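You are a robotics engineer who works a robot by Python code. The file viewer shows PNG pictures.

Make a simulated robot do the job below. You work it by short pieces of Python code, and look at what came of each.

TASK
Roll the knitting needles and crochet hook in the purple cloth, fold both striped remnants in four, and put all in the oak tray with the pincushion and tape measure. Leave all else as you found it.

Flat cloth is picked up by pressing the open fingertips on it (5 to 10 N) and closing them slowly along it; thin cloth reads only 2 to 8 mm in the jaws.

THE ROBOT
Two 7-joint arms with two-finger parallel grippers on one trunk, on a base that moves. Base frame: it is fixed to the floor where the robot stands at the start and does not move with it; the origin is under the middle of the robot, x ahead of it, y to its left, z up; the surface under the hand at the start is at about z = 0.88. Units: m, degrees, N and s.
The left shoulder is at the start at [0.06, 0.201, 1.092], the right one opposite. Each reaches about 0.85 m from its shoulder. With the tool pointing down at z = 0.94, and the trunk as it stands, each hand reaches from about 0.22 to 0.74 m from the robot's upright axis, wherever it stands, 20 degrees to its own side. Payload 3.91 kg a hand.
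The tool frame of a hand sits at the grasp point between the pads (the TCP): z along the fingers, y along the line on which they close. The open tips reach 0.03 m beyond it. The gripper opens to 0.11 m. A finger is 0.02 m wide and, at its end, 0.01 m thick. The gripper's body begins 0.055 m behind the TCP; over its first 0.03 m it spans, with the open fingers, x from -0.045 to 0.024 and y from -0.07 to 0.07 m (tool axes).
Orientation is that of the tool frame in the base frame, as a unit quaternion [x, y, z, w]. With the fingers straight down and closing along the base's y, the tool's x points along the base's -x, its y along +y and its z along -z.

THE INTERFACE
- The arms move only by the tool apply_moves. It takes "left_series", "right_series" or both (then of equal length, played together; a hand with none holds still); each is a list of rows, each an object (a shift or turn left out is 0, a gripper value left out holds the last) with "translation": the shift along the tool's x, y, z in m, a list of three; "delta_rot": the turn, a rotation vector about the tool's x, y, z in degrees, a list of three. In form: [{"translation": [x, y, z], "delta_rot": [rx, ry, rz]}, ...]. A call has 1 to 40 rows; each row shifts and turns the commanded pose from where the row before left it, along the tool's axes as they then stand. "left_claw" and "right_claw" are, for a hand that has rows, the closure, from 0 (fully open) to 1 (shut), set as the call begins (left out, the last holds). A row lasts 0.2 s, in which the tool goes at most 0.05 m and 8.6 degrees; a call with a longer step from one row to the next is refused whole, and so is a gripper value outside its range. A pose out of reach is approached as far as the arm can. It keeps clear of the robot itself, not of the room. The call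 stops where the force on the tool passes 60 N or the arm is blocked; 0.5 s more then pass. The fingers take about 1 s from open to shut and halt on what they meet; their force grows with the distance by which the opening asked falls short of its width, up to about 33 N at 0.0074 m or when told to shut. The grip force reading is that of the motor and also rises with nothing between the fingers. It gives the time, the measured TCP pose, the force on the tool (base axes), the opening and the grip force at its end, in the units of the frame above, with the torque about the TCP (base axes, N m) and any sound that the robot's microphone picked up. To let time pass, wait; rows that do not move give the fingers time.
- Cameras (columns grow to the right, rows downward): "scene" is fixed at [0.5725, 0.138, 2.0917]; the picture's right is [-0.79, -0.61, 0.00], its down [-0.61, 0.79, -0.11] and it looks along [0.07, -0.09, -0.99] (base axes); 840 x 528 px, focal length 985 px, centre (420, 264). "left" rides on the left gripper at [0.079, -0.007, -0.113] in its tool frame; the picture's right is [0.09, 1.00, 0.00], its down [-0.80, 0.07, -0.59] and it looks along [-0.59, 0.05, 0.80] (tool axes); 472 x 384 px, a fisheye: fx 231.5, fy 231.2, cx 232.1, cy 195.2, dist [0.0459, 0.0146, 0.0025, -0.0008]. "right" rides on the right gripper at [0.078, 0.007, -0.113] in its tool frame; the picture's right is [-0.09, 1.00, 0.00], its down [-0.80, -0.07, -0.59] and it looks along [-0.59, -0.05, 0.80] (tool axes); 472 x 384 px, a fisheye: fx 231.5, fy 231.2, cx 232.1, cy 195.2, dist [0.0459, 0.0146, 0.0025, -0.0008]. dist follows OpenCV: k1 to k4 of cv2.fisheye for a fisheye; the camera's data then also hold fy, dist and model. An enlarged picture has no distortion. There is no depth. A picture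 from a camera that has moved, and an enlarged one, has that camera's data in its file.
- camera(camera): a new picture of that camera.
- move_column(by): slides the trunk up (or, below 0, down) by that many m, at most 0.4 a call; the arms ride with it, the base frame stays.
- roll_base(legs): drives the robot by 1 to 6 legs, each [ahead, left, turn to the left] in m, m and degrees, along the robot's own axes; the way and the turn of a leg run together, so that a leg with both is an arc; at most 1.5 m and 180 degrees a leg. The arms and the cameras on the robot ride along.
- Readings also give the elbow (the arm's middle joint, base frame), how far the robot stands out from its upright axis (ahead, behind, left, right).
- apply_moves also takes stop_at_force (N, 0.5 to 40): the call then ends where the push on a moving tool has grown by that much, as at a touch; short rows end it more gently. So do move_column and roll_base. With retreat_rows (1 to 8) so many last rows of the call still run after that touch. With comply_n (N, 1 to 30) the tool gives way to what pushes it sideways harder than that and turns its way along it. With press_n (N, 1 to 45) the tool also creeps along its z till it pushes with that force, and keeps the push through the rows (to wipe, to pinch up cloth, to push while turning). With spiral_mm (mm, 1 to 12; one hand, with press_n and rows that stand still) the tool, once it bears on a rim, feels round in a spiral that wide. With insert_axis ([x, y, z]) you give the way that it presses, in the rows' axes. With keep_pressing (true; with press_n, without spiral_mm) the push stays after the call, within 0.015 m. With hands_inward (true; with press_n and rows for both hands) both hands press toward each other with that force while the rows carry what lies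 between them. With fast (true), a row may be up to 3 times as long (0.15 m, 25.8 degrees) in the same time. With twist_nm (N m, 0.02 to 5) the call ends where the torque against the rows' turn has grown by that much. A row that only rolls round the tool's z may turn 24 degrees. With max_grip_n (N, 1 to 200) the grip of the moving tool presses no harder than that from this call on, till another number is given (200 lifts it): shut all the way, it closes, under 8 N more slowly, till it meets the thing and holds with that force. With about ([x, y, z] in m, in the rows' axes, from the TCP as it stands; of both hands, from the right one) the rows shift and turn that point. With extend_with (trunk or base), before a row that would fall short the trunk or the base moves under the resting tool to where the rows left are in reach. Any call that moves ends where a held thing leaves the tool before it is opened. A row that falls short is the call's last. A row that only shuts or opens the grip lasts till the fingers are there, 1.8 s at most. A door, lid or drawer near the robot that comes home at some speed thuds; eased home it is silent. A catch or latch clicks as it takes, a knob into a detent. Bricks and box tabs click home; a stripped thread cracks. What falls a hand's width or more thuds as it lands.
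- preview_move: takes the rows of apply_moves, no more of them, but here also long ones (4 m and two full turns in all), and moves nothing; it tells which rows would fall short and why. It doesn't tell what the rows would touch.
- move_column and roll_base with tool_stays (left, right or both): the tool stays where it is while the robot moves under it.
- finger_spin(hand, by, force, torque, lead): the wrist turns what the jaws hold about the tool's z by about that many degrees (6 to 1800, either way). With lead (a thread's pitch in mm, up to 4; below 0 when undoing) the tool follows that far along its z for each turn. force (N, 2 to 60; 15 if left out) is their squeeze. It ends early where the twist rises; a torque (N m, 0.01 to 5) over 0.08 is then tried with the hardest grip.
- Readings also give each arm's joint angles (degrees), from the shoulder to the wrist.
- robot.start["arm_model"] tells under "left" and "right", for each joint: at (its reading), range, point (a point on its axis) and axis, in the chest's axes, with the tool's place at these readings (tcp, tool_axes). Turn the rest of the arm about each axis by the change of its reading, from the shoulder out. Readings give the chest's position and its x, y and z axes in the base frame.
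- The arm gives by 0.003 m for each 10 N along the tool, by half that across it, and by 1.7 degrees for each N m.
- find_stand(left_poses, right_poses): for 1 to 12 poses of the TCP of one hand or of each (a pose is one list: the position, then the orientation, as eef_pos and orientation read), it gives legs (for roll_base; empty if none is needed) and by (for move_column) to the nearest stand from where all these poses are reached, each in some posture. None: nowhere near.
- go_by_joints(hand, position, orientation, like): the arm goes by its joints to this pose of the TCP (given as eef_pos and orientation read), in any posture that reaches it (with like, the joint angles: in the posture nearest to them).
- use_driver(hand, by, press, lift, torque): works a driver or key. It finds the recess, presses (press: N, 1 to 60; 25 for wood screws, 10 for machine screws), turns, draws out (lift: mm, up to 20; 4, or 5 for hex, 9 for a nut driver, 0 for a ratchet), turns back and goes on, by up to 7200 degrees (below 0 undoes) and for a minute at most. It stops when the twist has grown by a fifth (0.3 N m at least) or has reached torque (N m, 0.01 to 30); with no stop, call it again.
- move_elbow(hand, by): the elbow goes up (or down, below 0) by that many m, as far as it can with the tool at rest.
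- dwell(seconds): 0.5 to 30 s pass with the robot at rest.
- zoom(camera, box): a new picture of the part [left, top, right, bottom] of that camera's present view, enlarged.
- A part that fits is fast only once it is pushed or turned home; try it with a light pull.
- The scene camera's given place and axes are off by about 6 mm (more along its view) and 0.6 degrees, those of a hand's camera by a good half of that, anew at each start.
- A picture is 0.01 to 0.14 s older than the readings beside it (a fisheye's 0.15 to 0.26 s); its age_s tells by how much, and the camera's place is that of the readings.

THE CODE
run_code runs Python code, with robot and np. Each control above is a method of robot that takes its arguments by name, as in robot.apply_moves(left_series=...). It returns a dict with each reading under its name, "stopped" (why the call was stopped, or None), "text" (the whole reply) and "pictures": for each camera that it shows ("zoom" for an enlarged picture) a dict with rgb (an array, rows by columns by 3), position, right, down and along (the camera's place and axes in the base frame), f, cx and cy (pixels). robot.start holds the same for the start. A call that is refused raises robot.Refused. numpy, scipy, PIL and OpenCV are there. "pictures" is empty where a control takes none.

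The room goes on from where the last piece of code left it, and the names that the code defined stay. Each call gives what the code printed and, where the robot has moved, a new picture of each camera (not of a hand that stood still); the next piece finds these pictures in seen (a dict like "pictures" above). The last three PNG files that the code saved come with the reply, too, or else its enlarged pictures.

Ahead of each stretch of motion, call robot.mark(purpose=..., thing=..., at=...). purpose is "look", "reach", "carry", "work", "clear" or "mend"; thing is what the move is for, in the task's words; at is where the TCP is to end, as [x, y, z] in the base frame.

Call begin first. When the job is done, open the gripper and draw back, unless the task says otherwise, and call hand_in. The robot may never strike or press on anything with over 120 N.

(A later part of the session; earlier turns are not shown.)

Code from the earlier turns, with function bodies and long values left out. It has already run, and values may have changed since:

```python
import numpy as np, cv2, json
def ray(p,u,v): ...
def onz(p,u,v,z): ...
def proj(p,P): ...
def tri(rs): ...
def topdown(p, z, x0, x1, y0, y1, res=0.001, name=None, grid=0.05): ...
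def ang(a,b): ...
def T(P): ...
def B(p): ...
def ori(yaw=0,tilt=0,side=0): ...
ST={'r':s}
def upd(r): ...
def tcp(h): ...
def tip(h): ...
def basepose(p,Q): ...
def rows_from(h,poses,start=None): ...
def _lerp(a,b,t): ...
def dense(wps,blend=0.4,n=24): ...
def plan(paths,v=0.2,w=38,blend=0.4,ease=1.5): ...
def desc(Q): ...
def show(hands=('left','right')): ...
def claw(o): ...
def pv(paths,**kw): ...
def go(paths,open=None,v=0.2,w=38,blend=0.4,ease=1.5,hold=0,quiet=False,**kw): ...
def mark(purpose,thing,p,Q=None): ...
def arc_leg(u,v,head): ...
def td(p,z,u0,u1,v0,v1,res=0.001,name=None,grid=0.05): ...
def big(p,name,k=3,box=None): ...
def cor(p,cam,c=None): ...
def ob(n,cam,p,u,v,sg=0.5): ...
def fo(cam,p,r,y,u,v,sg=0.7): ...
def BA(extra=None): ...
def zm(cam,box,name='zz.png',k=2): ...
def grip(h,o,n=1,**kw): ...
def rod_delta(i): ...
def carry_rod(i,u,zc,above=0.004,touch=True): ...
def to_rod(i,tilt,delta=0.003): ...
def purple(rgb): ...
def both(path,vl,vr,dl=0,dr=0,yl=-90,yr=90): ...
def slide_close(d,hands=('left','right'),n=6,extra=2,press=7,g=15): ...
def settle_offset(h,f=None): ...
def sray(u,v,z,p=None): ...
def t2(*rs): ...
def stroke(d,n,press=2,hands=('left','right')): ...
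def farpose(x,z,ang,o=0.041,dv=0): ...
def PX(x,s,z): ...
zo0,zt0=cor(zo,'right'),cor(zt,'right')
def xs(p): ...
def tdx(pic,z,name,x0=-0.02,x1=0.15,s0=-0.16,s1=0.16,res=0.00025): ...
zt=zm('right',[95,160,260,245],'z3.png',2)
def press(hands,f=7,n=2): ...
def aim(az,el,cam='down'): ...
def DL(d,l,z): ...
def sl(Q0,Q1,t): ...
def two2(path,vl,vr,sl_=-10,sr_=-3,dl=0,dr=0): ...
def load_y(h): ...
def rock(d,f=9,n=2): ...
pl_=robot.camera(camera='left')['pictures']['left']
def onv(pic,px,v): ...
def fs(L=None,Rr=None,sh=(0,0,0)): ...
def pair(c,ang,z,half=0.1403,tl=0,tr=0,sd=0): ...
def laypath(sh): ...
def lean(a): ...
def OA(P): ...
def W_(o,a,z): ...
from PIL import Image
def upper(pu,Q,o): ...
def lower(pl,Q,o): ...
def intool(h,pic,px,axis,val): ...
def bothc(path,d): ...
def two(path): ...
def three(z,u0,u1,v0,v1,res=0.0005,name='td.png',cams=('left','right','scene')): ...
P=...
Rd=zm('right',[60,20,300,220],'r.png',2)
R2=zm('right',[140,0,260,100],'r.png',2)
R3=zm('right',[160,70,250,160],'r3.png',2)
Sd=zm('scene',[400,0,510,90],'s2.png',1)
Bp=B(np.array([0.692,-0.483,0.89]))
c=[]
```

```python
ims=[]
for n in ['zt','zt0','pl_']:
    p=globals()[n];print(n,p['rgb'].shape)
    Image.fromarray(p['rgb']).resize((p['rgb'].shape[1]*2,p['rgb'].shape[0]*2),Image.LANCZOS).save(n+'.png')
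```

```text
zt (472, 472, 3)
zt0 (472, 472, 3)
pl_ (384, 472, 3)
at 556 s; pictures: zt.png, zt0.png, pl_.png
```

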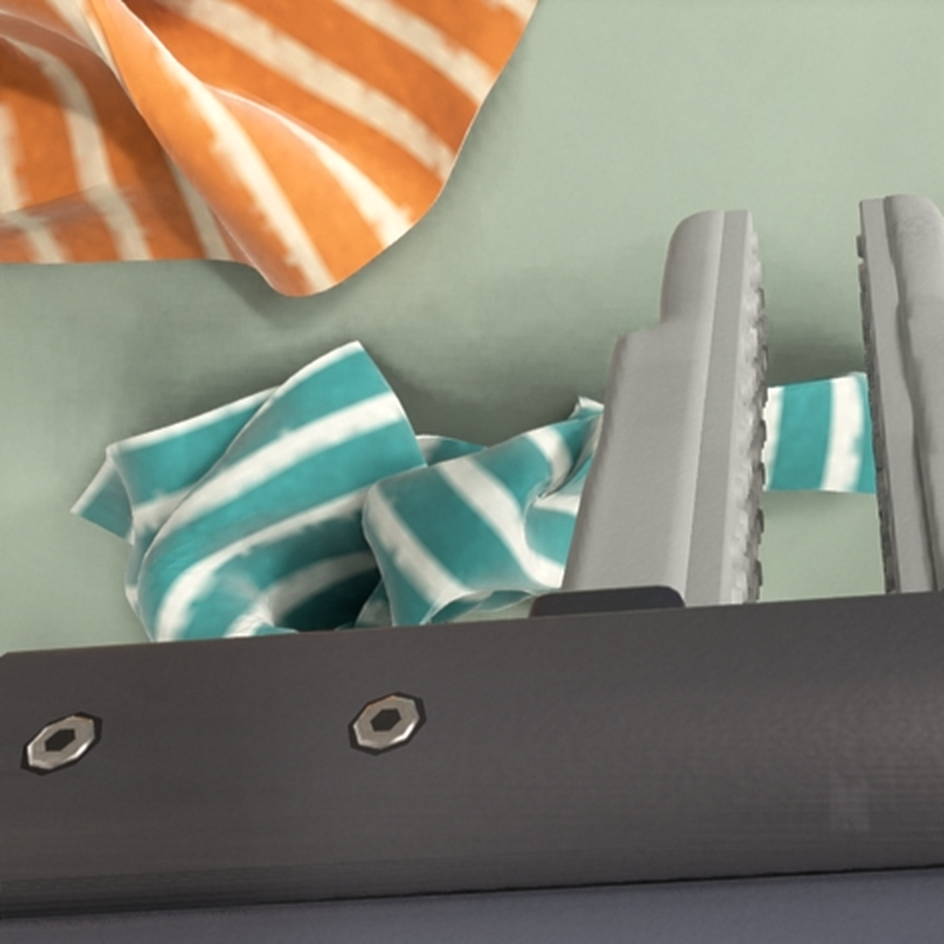

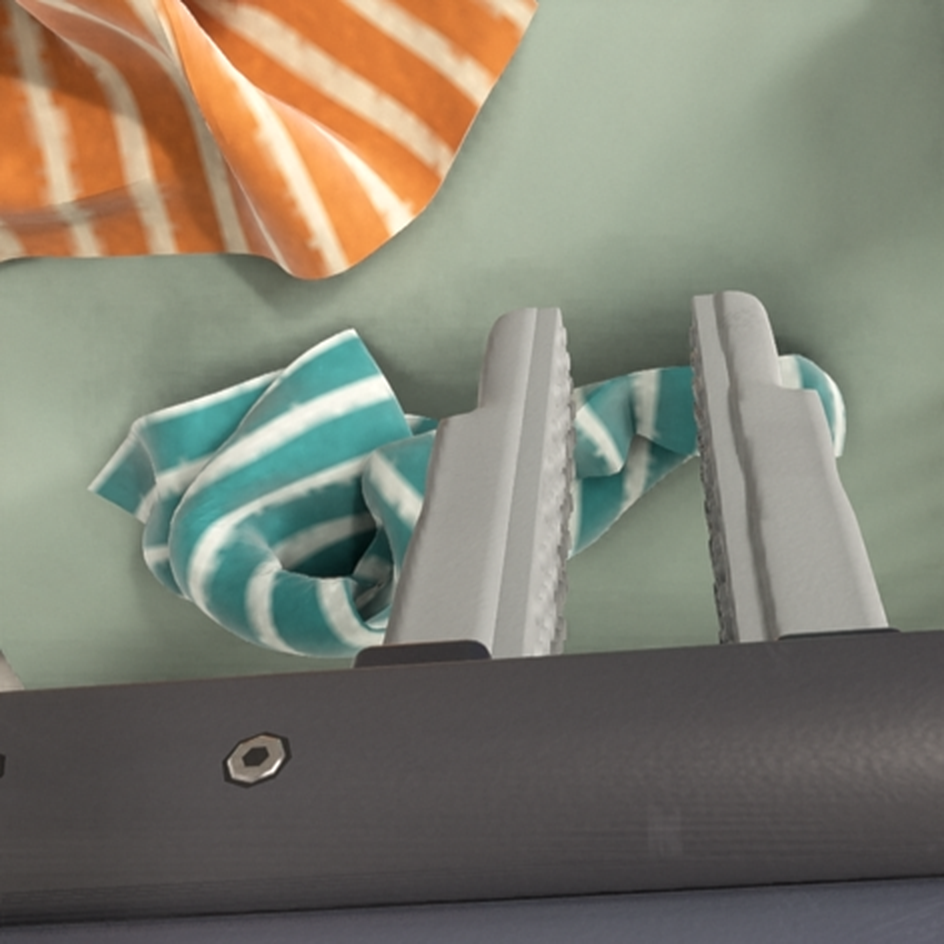

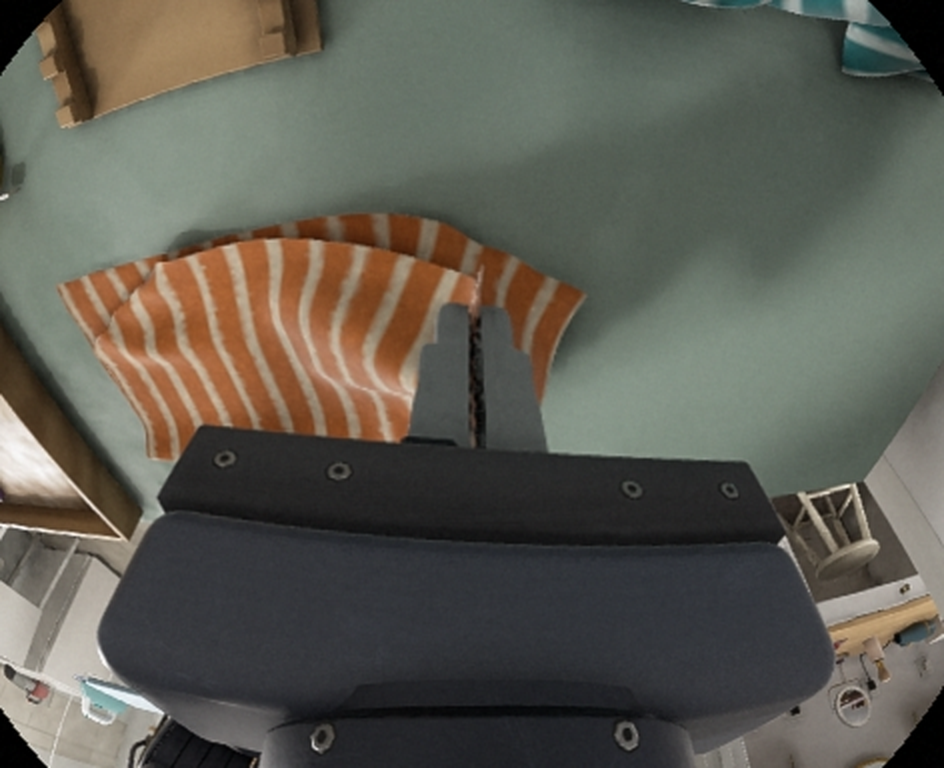

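```python
a=cor(R2,'right');b=cor(zt,'right');c=cor(zt0,'right')
print('B',t2(ray(a,770/2,536/2),ray(b,360/2,342/2),ray(c,353/2,329/2)))
print('B',t2(ray(a,770/2,536/2),ray(cor(pl_,'left'),843/2,73/2)))
print('stripe1 at edge',t2(ray(a,668/2,581/2),ray(b,400/2,404/2),ray(c,387/2,386/2)))
print('C',t2(ray(b,70/2,511/2),ray(c,87/2,488/2)),T(onz(b,70/2,511/2,0.882)))
print('kink',t2(ray(b,109/2,445/2),ray(c,135/2,421/2)))
print('D?',t2(ray(cor(R3,'right'),667/2,178/2),ray(b,580/2,398/2)))
# white edge from B: epipolar match
E=[(770,536),(752,462),(725,392),(680,310),(640,252),(575,183),(500,130),(430,76)]
F_=np.array([(360,342),(330,350),(300,366),(277,388),(250,420),(220,458),(190,490),(160,530),(142,570)])
t=np.linspace(0,len(F_)-1,200);Fi=np.stack([np.interp(t,range(len(F_)),F_[:,i]) for i in range(2)],1)
for e in E:
    best=min(((t2(ray(a,e[0]/2,e[1]/2),ray(b,f[0]/2,f[1]/2))) for f in Fi),key=lambda x:x[1][0])
    print(e,best)
```

```text
B (array([ 0.6851, -0.4857,  0.8973]), [0.0039, 0.002, 0.0032])
B (array([ 0.6921, -0.4833,  0.8881]), [0.0011, 0.0011])
stripe1 at edge (array([ 0.7058, -0.4802,  0.8981]), [0.0037, 0.0018, 0.0028])
C (array([ 0.7456, -0.6028,  0.882 ]), [0.0003, 0.0003]) [ 0.7459 -0.6028  0.882 ]
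kink (array([ 0.7086, -0.565 ,  0.9   ]), [0.0002, 0.0002])
D? (array([ 0.7177, -0.4335,  0.882 ]), [0.0003, 0.0003])
(770, 536) (array([ 0.6584, -0.4854,  0.9966]), [0.0, 0.0])
(752, 462) (array([ 0.6696, -0.4933,  0.9661]), [0.0, 0.0])
(725, 392) (array([ 0.7086, -0.5065,  0.8556]), [0.0, 0.0])
(680, 310) (array([ 0.7271, -0.5224,  0.8256]), [0.0, 0.0])
(640, 252) (array([ 0.7477, -0.5365,  0.7909]), [0.0, 0.0])
(575, 183) (array([ 0.7065, -0.5297,  0.9289]), [0.0, 0.0])
(500, 130) (array([ 0.711 , -0.5343,  0.9439]), [0.0, 0.0])
(430, 76) (array([ 0.7214, -0.542 ,  0.9409]), [0.0009, 0.0009])
at 556 s; pictures: none, as the robot has not moved
```

```python
L2=zm('left',[215,160,285,230],'l.png',2)
print(proj(cor(L2,'left'),B(np.array([[0.7555,-0.3346,0.8975],[0.7201,-0.3425,0.8928],[0.7555,-0.3346,0.879],[0.7201,-0.3425,0.879]])))*2)
```

```text
[[556.605  190.1038]
 [284.5674 245.9902]
 [503.7808 118.7446]
 [251.4455 190.5754]]
at 556 s; pictures: l.png
```

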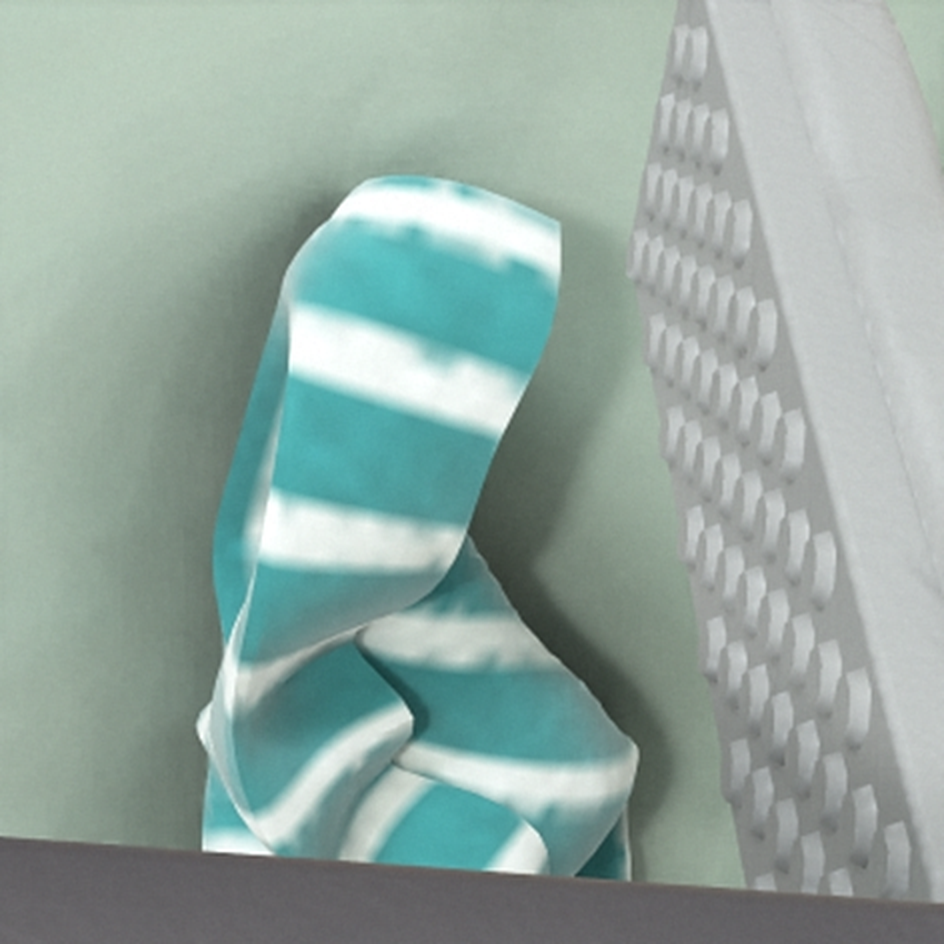

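```python
l=cor(L2,'left');rr=cor(R3,'right');s=cor(Sd,'scene')
pts={'A':((559,222),(495,822),(224,385)),'s1 far end':((560,275),(500,733),(248,358)),'s2 near':((528,378),(503,645),(285,316)),'s2 far':((497,438),(505,590),(316,284)),'s3':((465,535),(540,500),(352,232)),'k':((357,633),(555,455),(447,157)),'s2 fold':((290,305),(683,715),(415,392)),'s2 fold2':((288,368),(682,680),(420,385))}
for k,(a,b,c) in pts.items():
    print(k,t2(ray(l,a[0]/2,a[1]/2),ray(rr,b[0]/2,b[1]/2)),t2(ray(l,a[0]/2,a[1]/2),ray(s,*c)))
S=robot.camera(camera='scene')['pictures']['scene']
td(cor(Sd,'scene'),0.902,0.69,0.80,-0.43,-0.31,0.0002,'td.png',grid=0.01)
Sr=zm('scene',[380,125,440,175],'s2.png',1);Lr=zm('left',[220,105,280,140],'l.png',2)
```

```text
A (array([ 0.7544, -0.3369,  0.9015]), [0.0001, 0.0001]) (array([ 0.7525, -0.3324,  0.9067]), [0.0012, 0.0012])
s1 far end (array([ 0.757 , -0.3496,  0.8944]), [0.0026, 0.0026]) (array([ 0.7503, -0.3374,  0.9125]), [0.0002, 0.0002])
s2 near (array([ 0.754 , -0.3656,  0.8952]), [0.0032, 0.0032]) (array([ 0.7455, -0.3474,  0.9192]), [0.0012, 0.0012])
s2 far (array([ 0.7513, -0.3753,  0.8956]), [0.0027, 0.0027]) (array([ 0.7425, -0.3562,  0.9197]), [0.0012, 0.0012])
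s3 (array([ 0.745 , -0.3899,  0.8972]), [0.0056, 0.0056]) (array([ 0.7394, -0.3689,  0.9226]), [0.0019, 0.0019])
k (array([ 0.7324, -0.4002,  0.905 ]), [0.0007, 0.0007]) (array([ 0.7307, -0.3948,  0.9109]), [0.0004, 0.0004])
s2 fold (array([ 0.7221, -0.3533,  0.8907]), [0.0007, 0.0007]) (array([ 0.7183, -0.3484,  0.8991]), [0.0013, 0.0013])
s2 fold2 (array([ 0.7208, -0.3608,  0.8943]), [0.0013, 0.0013]) (array([ 0.7151, -0.3475,  0.9121]), [0.0006, 0.0006])
at 556 s; pictures: td.png, s2.png, l.png
```

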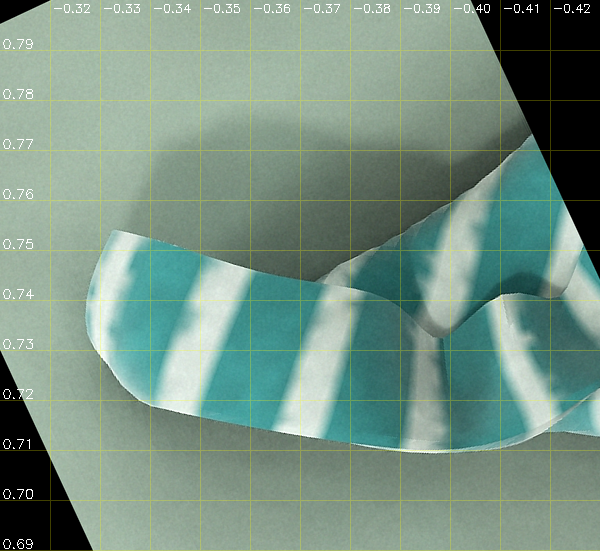

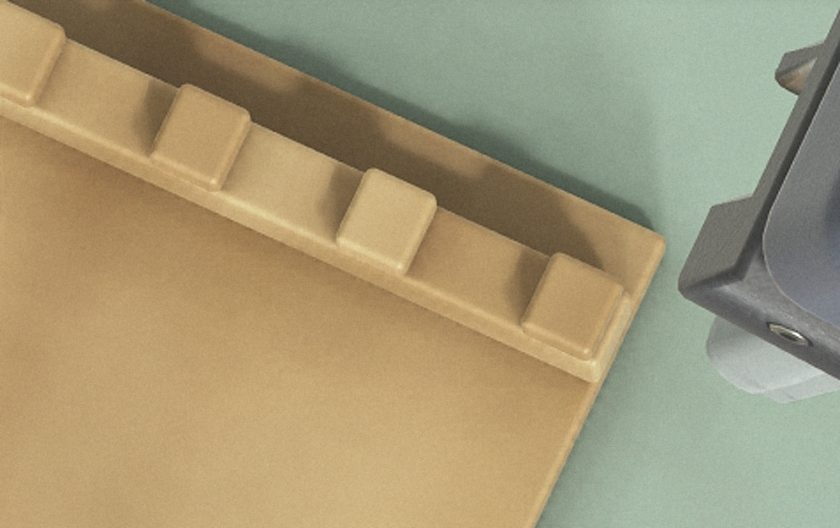

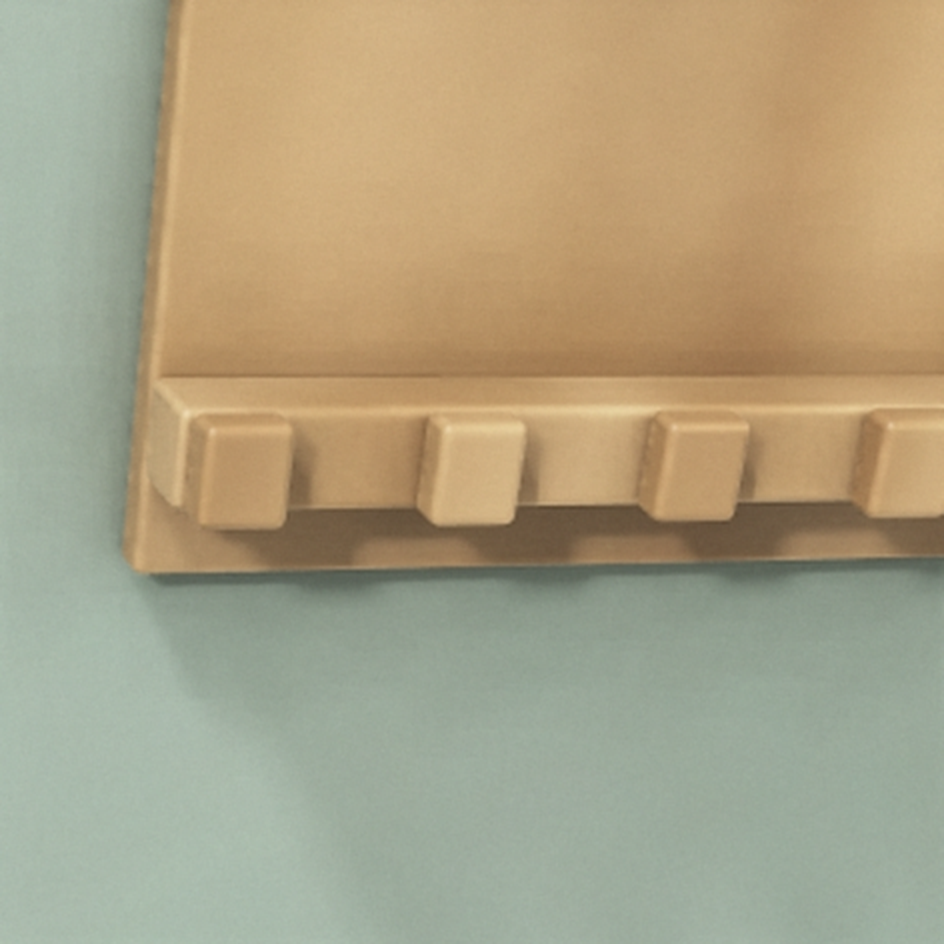

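```python
for t in (0,5,10):
  for sh in (0,0.06,0.1):
    Q=ori(-103,t)
    print(t,sh,end=' ');pv({'left':[([0.735,-0.33+sh,0.97],Q),([0.742,-0.343+sh,0.893],Q)]})
```

```text
0 0 rows 8 left hand would fall short: row 7 (row 7: joint 4 at its end (1 is at the shoulder); short by 0.039 m and 0.0 degrees; no clear posture reaches the last pose from here; it does with the base 0.071 m ahead and -0.071 to the left; it does with the tool turned by [0.0, -30.0, 0.0] degrees about the base axes; with extend_with the robot looks for a place from which the rows are in reach)
0 0.06 rows 8 every row is in reach
0 0.1 rows 7 every row is in reach
5 0 rows 8 every row is in reach
5 0.06 rows 7 every row is in reach
5 0.1 rows 7 every row is in reach
10 0 rows 8 every row is in reach
10 0.06 rows 7 every row is in reach
10 0.1 rows 7 every row is in reach
at 556 s; pictures: scene
```

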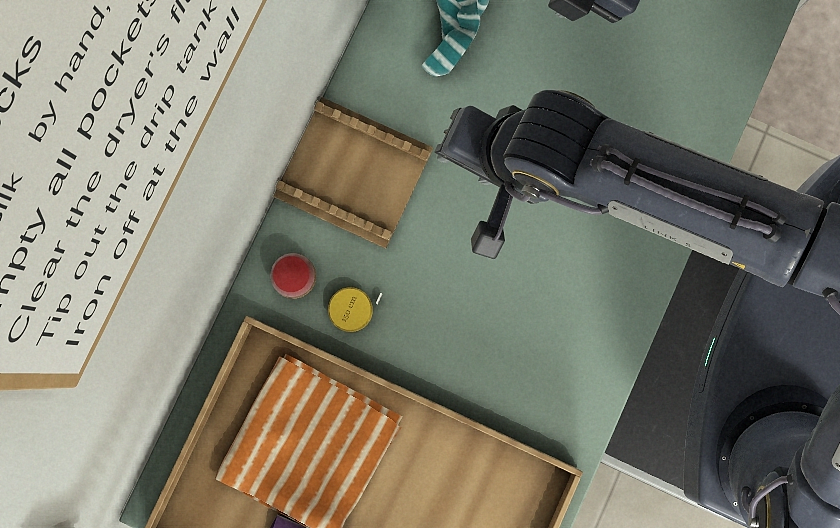

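```python
QA=ori(-104,0,-20)
pA=np.array([0.734,-0.346,0.889]);dA=QA.apply([0,0,1]);print(dA,QA.apply([1,0,0]))
P={'left':[(pA-0.07*dA,QA),(pA-0.012*dA,QA)]}
pv({'left':[(pA-0.07*dA,QA),(pA,QA)]})
mark('reach','teal striped remnant',pA,QA)
r=go(P,v=0.15,open={'left':0.05},hold=1)
Ld=zm('left',[170,90,310,220],'l.png',2);Rd=zm('right',[160,70,280,190],'r.png',2)
```

```text
[ 0.     -0.342  -0.9397] [ 0.2419  0.9118 -0.3319]
rows 8 every row is in reach
left tip [ 0.7341 -0.3412  0.9002] z[ 0.004 -0.342 -0.94 ] x[ 0.244  0.912 -0.33 ] open 0.0499 grip 0.1 F [ 0.  -0.3  0. ] elb [ 0.44 -0.18  1.21] j [-35.6, 81.2, -42.7, 39.8, 45.6, 69.4, -96.0]
t 558.6 stopped: None
at 559 s; pictures: scene, left, l.png, r.png
```

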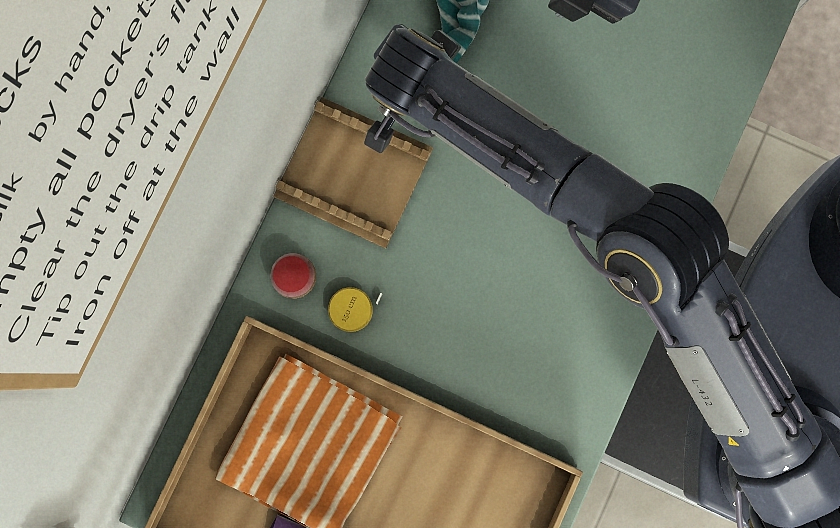

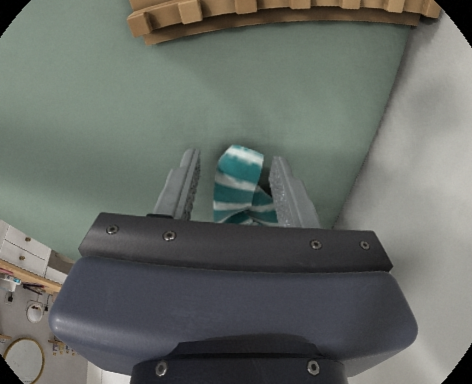

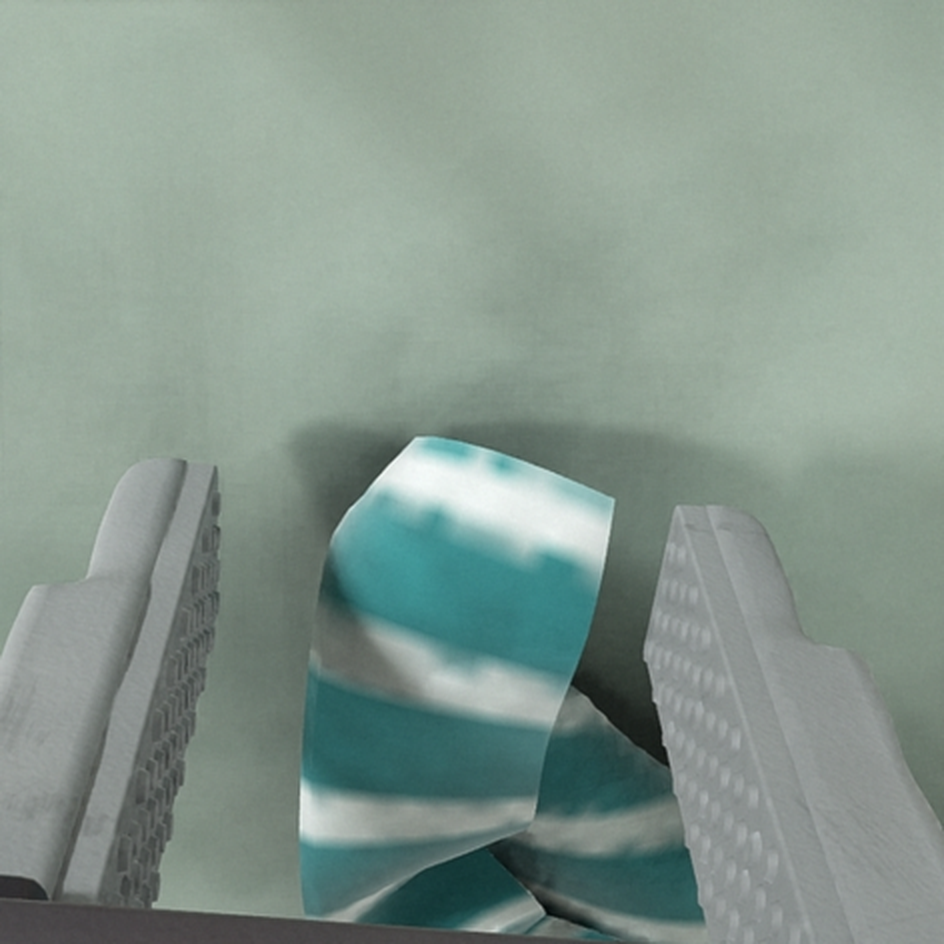

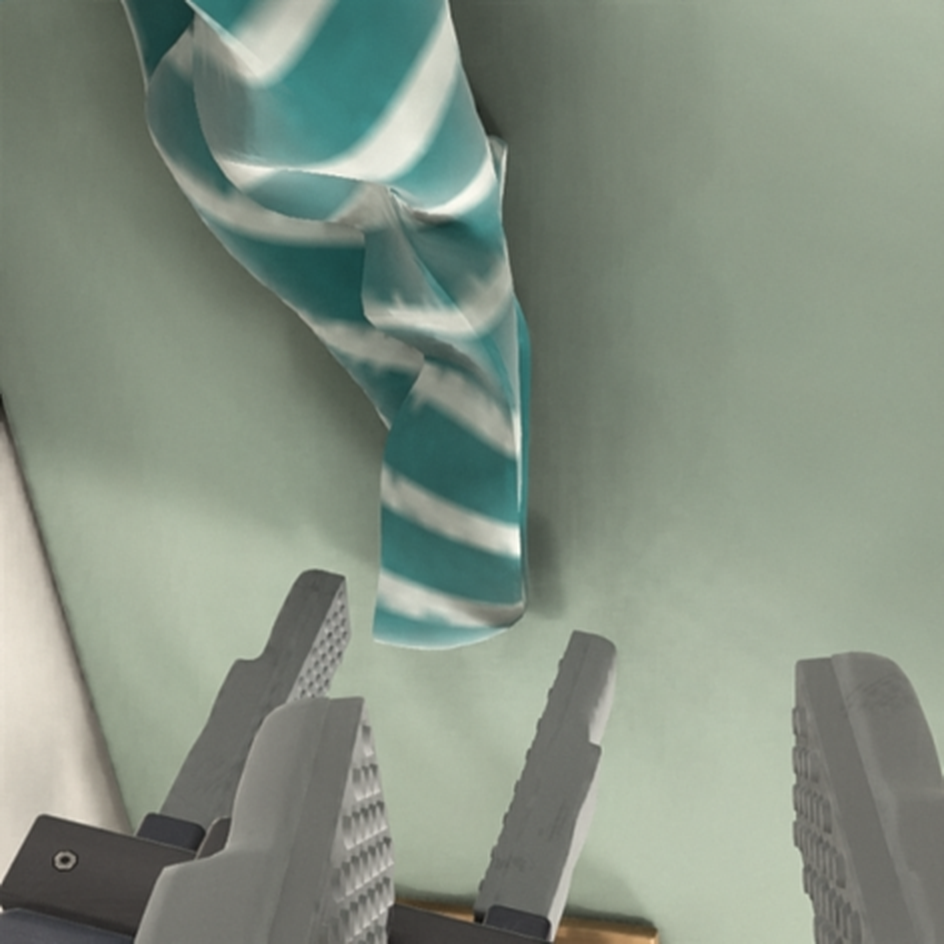

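```python
l=cor(Ld,'left');rr=cor(Rd,'right');p,Q=tip('left')
for k,a,b,c in [('A',(614,498),(373,640),(224,385)),('s1',(598,575),(378,568),(248,358)),('s2a',(573,682),(381,490),(285,316)),('s2b',(553,725),(385,465),(316,284)),('s3',(535,820),(405,400),(352,232)),('k',(493,848),(423,355),(447,157)),('end',(418,437),(490,640),(345,440))]:
    X,e=t2(ray(l,a[0]/2,a[1]/2),ray(rr,b[0]/2,b[1]/2));X2,e2=t2(ray(l,a[0]/2,a[1]/2),ray(s,*c))
    print(k,X,e,np.round(Q.inv().apply(X-p),4),'|',X2,e2,np.round(Q.inv().apply(X2-p),4))
print('far fingertip inner corners in right cam',proj(rr,B(np.array([p+Q.apply([x,y,0]) for x in (0.01,-0.01) for y in (0.025,-0.025)])))*2)
```

```text
A [ 0.7552 -0.335   0.9002] [0.0002, 0.0002] [ 0.0108  0.0191 -0.002 ] | [ 0.7546 -0.3328  0.9022] [0.0006, 0.0006] [ 0.012   0.0181 -0.0047]
s1 [ 0.7529 -0.3511  0.8973] [0.0005, 0.0005] [-0.0034  0.0202  0.0062] | [ 0.7519 -0.3387  0.9077] [0.0007, 0.0007] [ 0.0042  0.0173 -0.0078]
s2a [ 0.7485 -0.3696  0.8991] [0.0008, 0.0008] [-0.022   0.0203  0.0108] | [ 0.7478 -0.348   0.9148] [0.0008, 0.0008] [-0.0077  0.0161 -0.0113]
s2b [ 0.7454 -0.3758  0.9014] [0.0007, 0.0007] [-0.0292  0.0189  0.0108] | [ 0.7449 -0.3573  0.914 ] [0.0009, 0.0009] [-0.0166  0.0154 -0.0074]
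s3 [ 0.7392 -0.391   0.9056] [0.003, 0.003] [-0.0459  0.0167  0.0119] | [ 0.7417 -0.3686  0.9201] [0.0005, 0.0005] [-0.0297  0.0153 -0.0093]
k [ 0.7333 -0.3995  0.905 ] [0.0021, 0.0021] [-0.0549  0.0129  0.0154] | [ 0.7335 -0.3961  0.9074] [0.002, 0.002] [-0.0526  0.0125  0.012 ]
end [ 0.733  -0.3316  0.8892] [0.0017, 0.0017] [ 0.0121 -0.0042  0.007 ] | [ 0.7311 -0.3399  0.8803] [0.0029, 0.0029] [ 0.007  -0.0049  0.0182]
far fingertip inner corners in right cam [[349.807  625.0135]
 [563.2912 675.9302]
 [343.5792 561.1904]
 [567.8076 613.9064]]
at 559 s; pictures: none, as the robot has not moved
```

```python
r=go({'left':[(pA,QA)]},v=0.05,open={'left':0.036},hold=1,quiet=True)
mark('work','teal striped remnant',pA-0.012*dA,QA)
r=upd(robot.apply_moves(left_series=[dict(translation=[0,0,-0.003])]*4+[dict(translation=[0,0,0])]*2,left_claw=claw(0.012),max_grip_n=8));show(['left'])
Ld=zm('left',[180,100,300,220],'l.png',2);Rd=zm('right',[170,90,260,180],'r.png',2)
```

```text
left tip [ 0.7343 -0.3418  0.9006] z[-0.004 -0.342 -0.94 ] x[ 0.24   0.912 -0.333] open 0.0121 grip 0.8 F [-0.1 -0.1 -0.2] elb [ 0.44 -0.19  1.21] j [-35.7, 81.8, -44.3, 38.8, 47.1, 70.6, -95.9]
t 561.7 stopped: None
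at 562 s; pictures: scene, left, l.png, r.png
```

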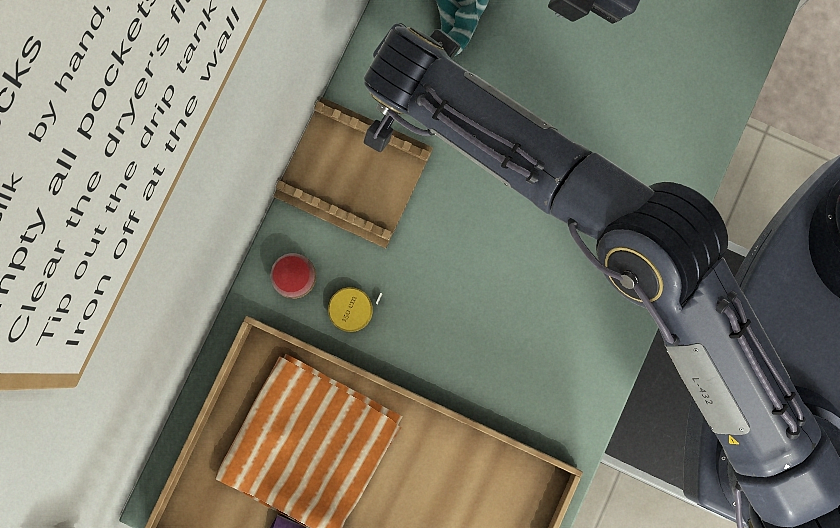

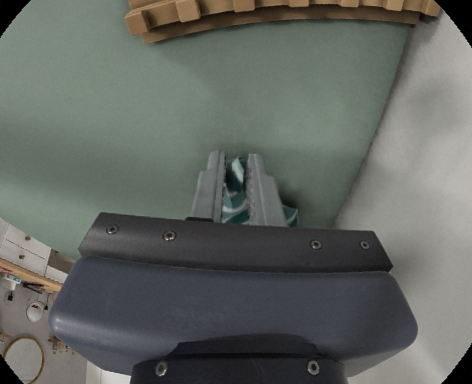

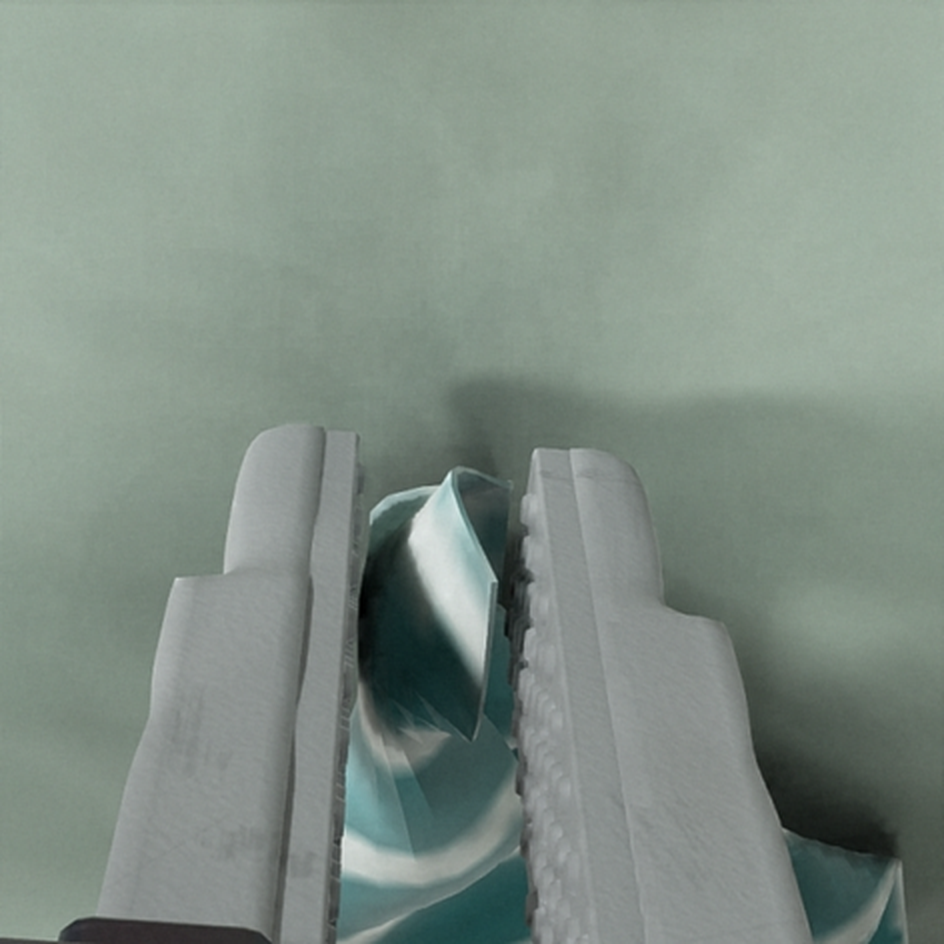

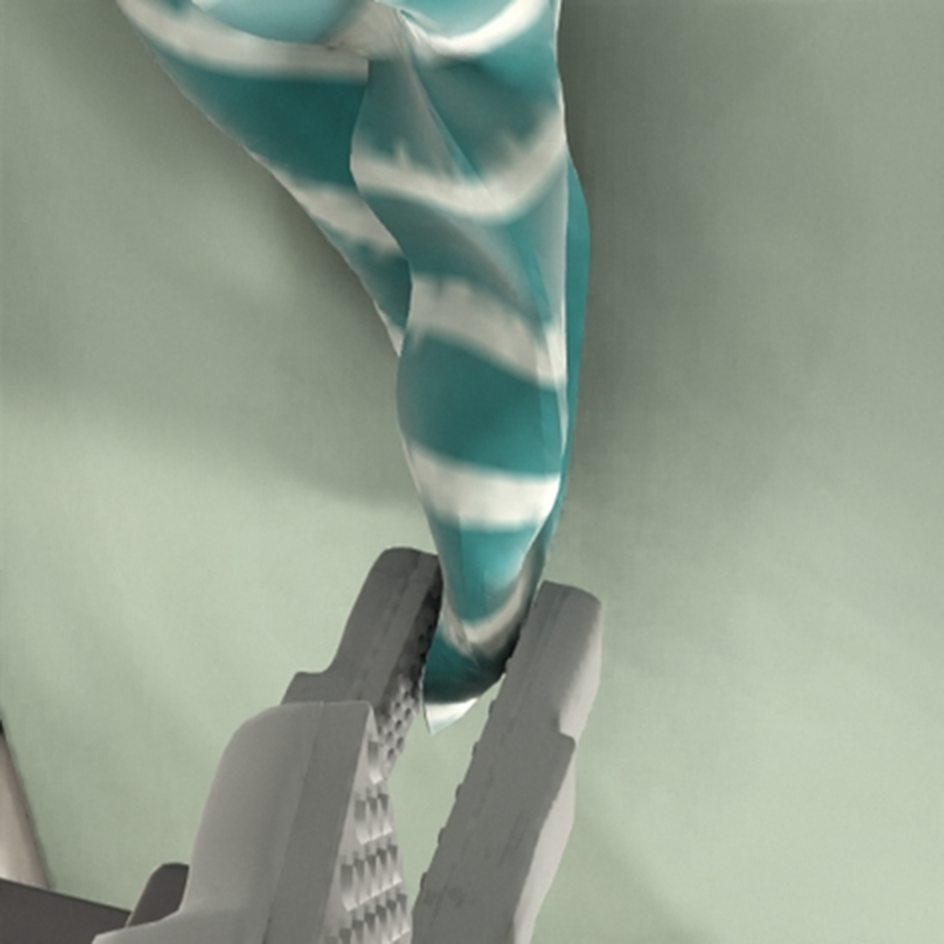

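```python
r=grip('left',0.0,n=3,max_grip_n=12)
Ld=zm('left',[180,100,300,220],'l.png',2);Rd=zm('right',[170,90,260,180],'r.png',2)
```

```text
left tip [ 0.7345 -0.342   0.9002] z[-0.004 -0.347 -0.938] x[ 0.242  0.91  -0.337] open 0.0020 grip 13.5 F [-0.1 -0.3 -0.2] elb [ 0.44 -0.19  1.21] j [-35.6, 81.8, -44.1, 38.9, 47.2, 70.4, -96.1]
t 563.1 stopped: None
at 563 s; pictures: scene, left, l.png, r.png
```

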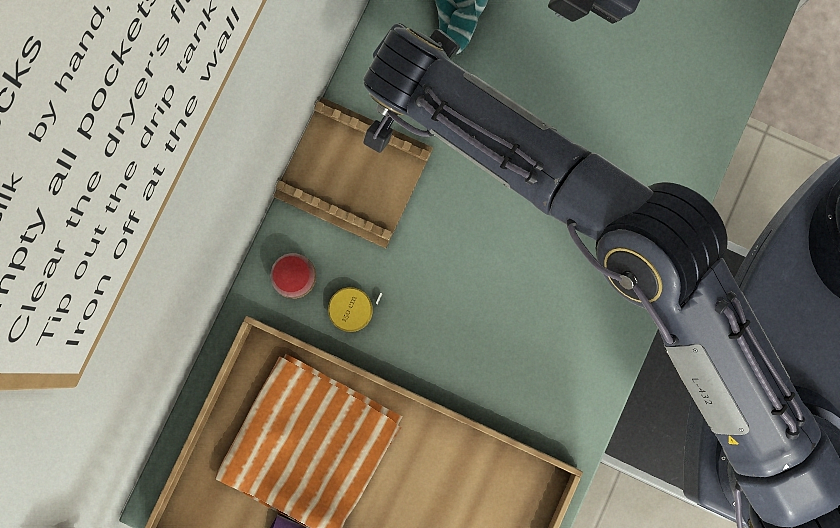

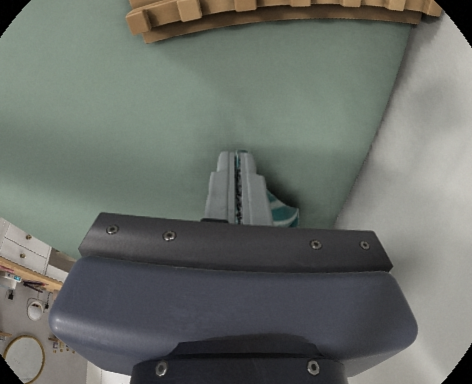

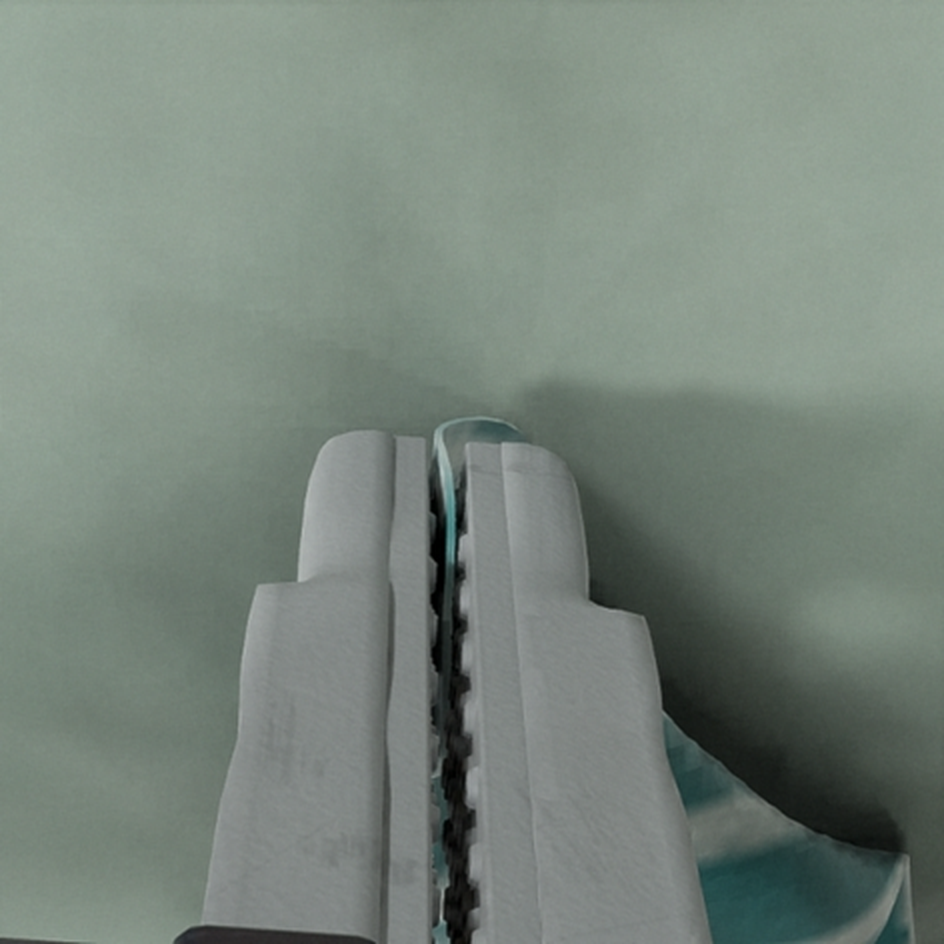

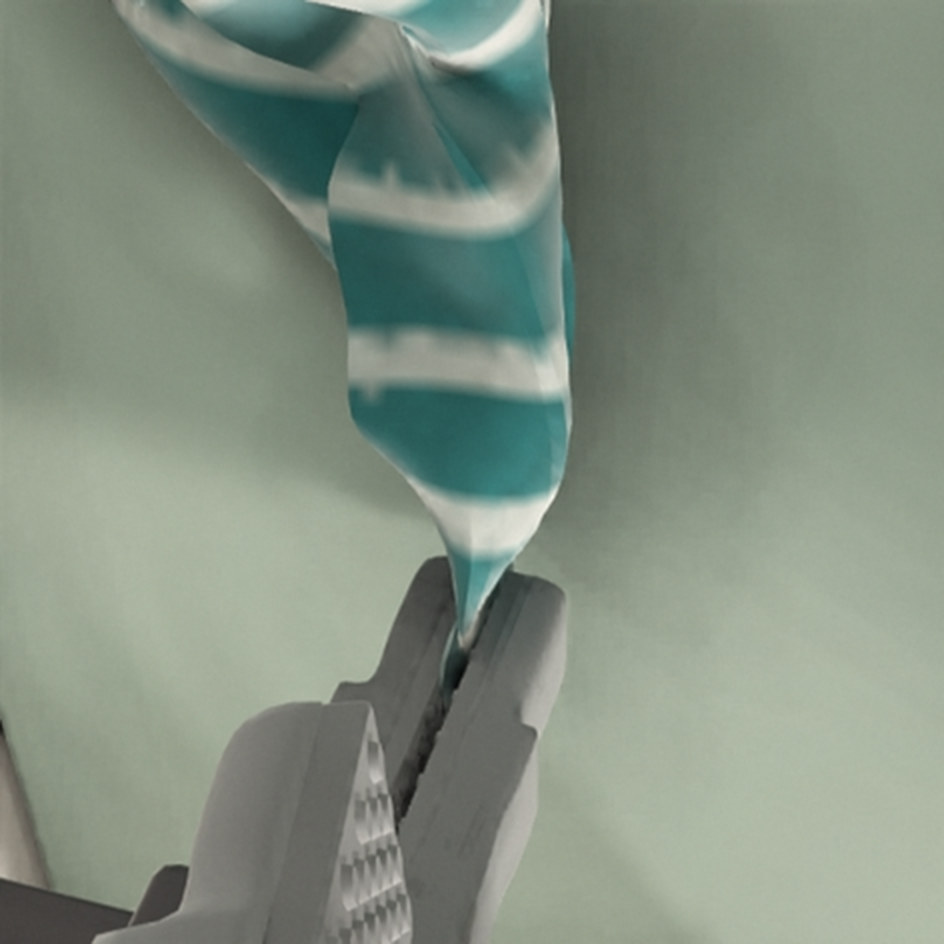

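```python
P={'left':[([0.725,-0.355,0.99],ori(-100,12,-18)),([0.67,-0.35,1.18],ori(-95,30,-12)),([0.64,-0.32,1.37],ori(-90,48,-8))],
   'right':[([0.56,-0.46,1.07],ori(80,20)),([0.51,-0.47,1.07],ori(65,24)),([0.50,-0.46,1.07],ori(50,28))]}
pv(P,v=0.18)
```

```text
rows 16 every row is in reach
at 563 s; pictures: scene
```

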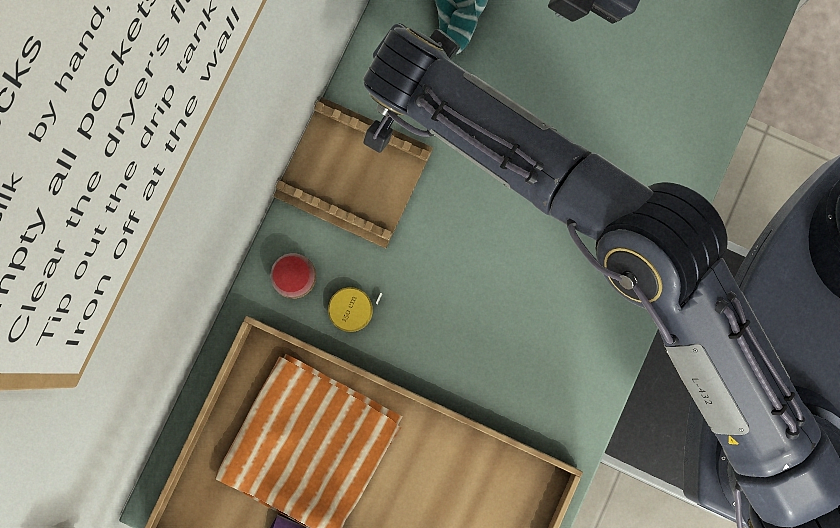

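```python
mark('work','teal striped remnant',[0.64,-0.32,1.37],ori(-90,48,-8))
P1={'left':[([0.725,-0.355,0.99],ori(-100,12,-18)),([0.685,-0.35,1.13],ori(-96,26,-13))],'right':[([0.56,-0.45,1.07],ori(80,20)),([0.52,-0.46,1.07],ori(68,23))]}
r=go(P1,v=0.18)
if T(np.array(ST['r']['right_elbow']))[1]>-0.56:
    P2={'left':[([0.64,-0.32,1.37],ori(-90,48,-8))],'right':[([0.50,-0.45,1.07],ori(45,28))]}
    r=go(P2,v=0.18,hold=2)
```

```text
left tip [ 0.6847 -0.3507  1.1308] z[ 0.44  -0.192 -0.877] x[ 0.09   0.981 -0.169] open 0.0020 grip 13.6 F [ 0.2 -0.  -0.4] elb [ 0.28 -0.22  1.34] j [-68.0, 60.5, -64.0, 62.6, 36.8, 60.4, -78.1]
right tip [ 0.5205 -0.4601  1.0698] z[ 0.39   0.002 -0.921] x[-0.348 -0.926 -0.15 ] open 0.0403 grip 0.0 F [ 0.1 -0.4 -0.1] elb [ 0.15 -0.55  1.41] j [-30.3, -3.2, -22.5, 120.3, -32.4, 45.5, -44.8]
t 565.4 stopped: None
left tip [ 0.6407 -0.32    1.3699] z[ 0.743 -0.095 -0.663] x[-0.001  0.99  -0.143] open 0.0020 grip 13.7 F [ 0.1 -0.  -0.6] elb [ 0.21 -0.19  1.38] j [-81.7, 51.8, -82.1, 48.9, 24.3, 70.4, -65.5]
right tip [ 0.4992 -0.45    1.0699] z[ 0.473 -0.002 -0.881] x[-0.623 -0.708 -0.333] open 0.0403 grip 0.0 F [-0.4 -0.4 -0.2] elb [ 0.12 -0.56  1.4 ] j [-28.9, -9.1, -17.0, 128.0, -40.5, 41.9, -12.4]
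t 568.4 stopped: None
at 569 s; pictures: scene, right, left
```

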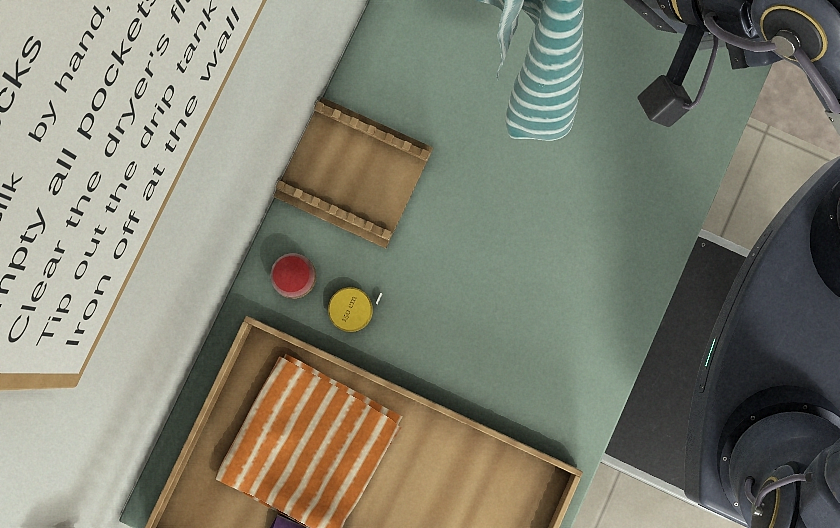

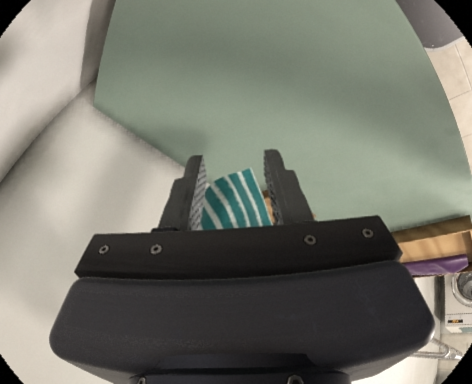

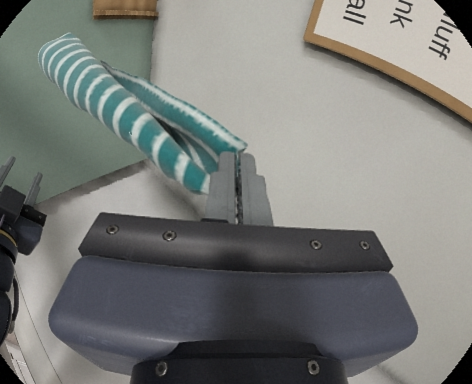

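```python
mark('carry','teal striped remnant',[0.55,-0.12,1.37],ori(-90,48,-8))
r=upd(robot.roll_base(legs=[arc_leg(0.02,-0.02,12.7)]));show()
Ld=zm('left',[20,10,260,210],'l.png',2);Sd=zm('scene',[420,120,660,360],'s2.png',1)
```

```text
left tip [ 0.5492 -0.121   1.3695] z[ 0.743 -0.095 -0.663] x[-0.001  0.99  -0.143] open 0.0020 grip 14.2 F [-0.  -0.1 -0.3] elb [0.12 0.   1.38] j [-81.8, 51.8, -82.2, 49.1, 24.3, 70.3, -65.5]
right tip [ 0.4082 -0.2507  1.0707] z[ 0.473 -0.002 -0.881] x[-0.623 -0.708 -0.333] open 0.0403 grip 0.1 F [ 0.2 -0.3  0.2] elb [ 0.03 -0.36  1.4 ] j [-28.9, -9.0, -16.9, 127.9, -40.4, 42.0, -12.4]
t 571.1 stopped: None
at 573 s; pictures: scene, right, left, l.png, s2.png
```

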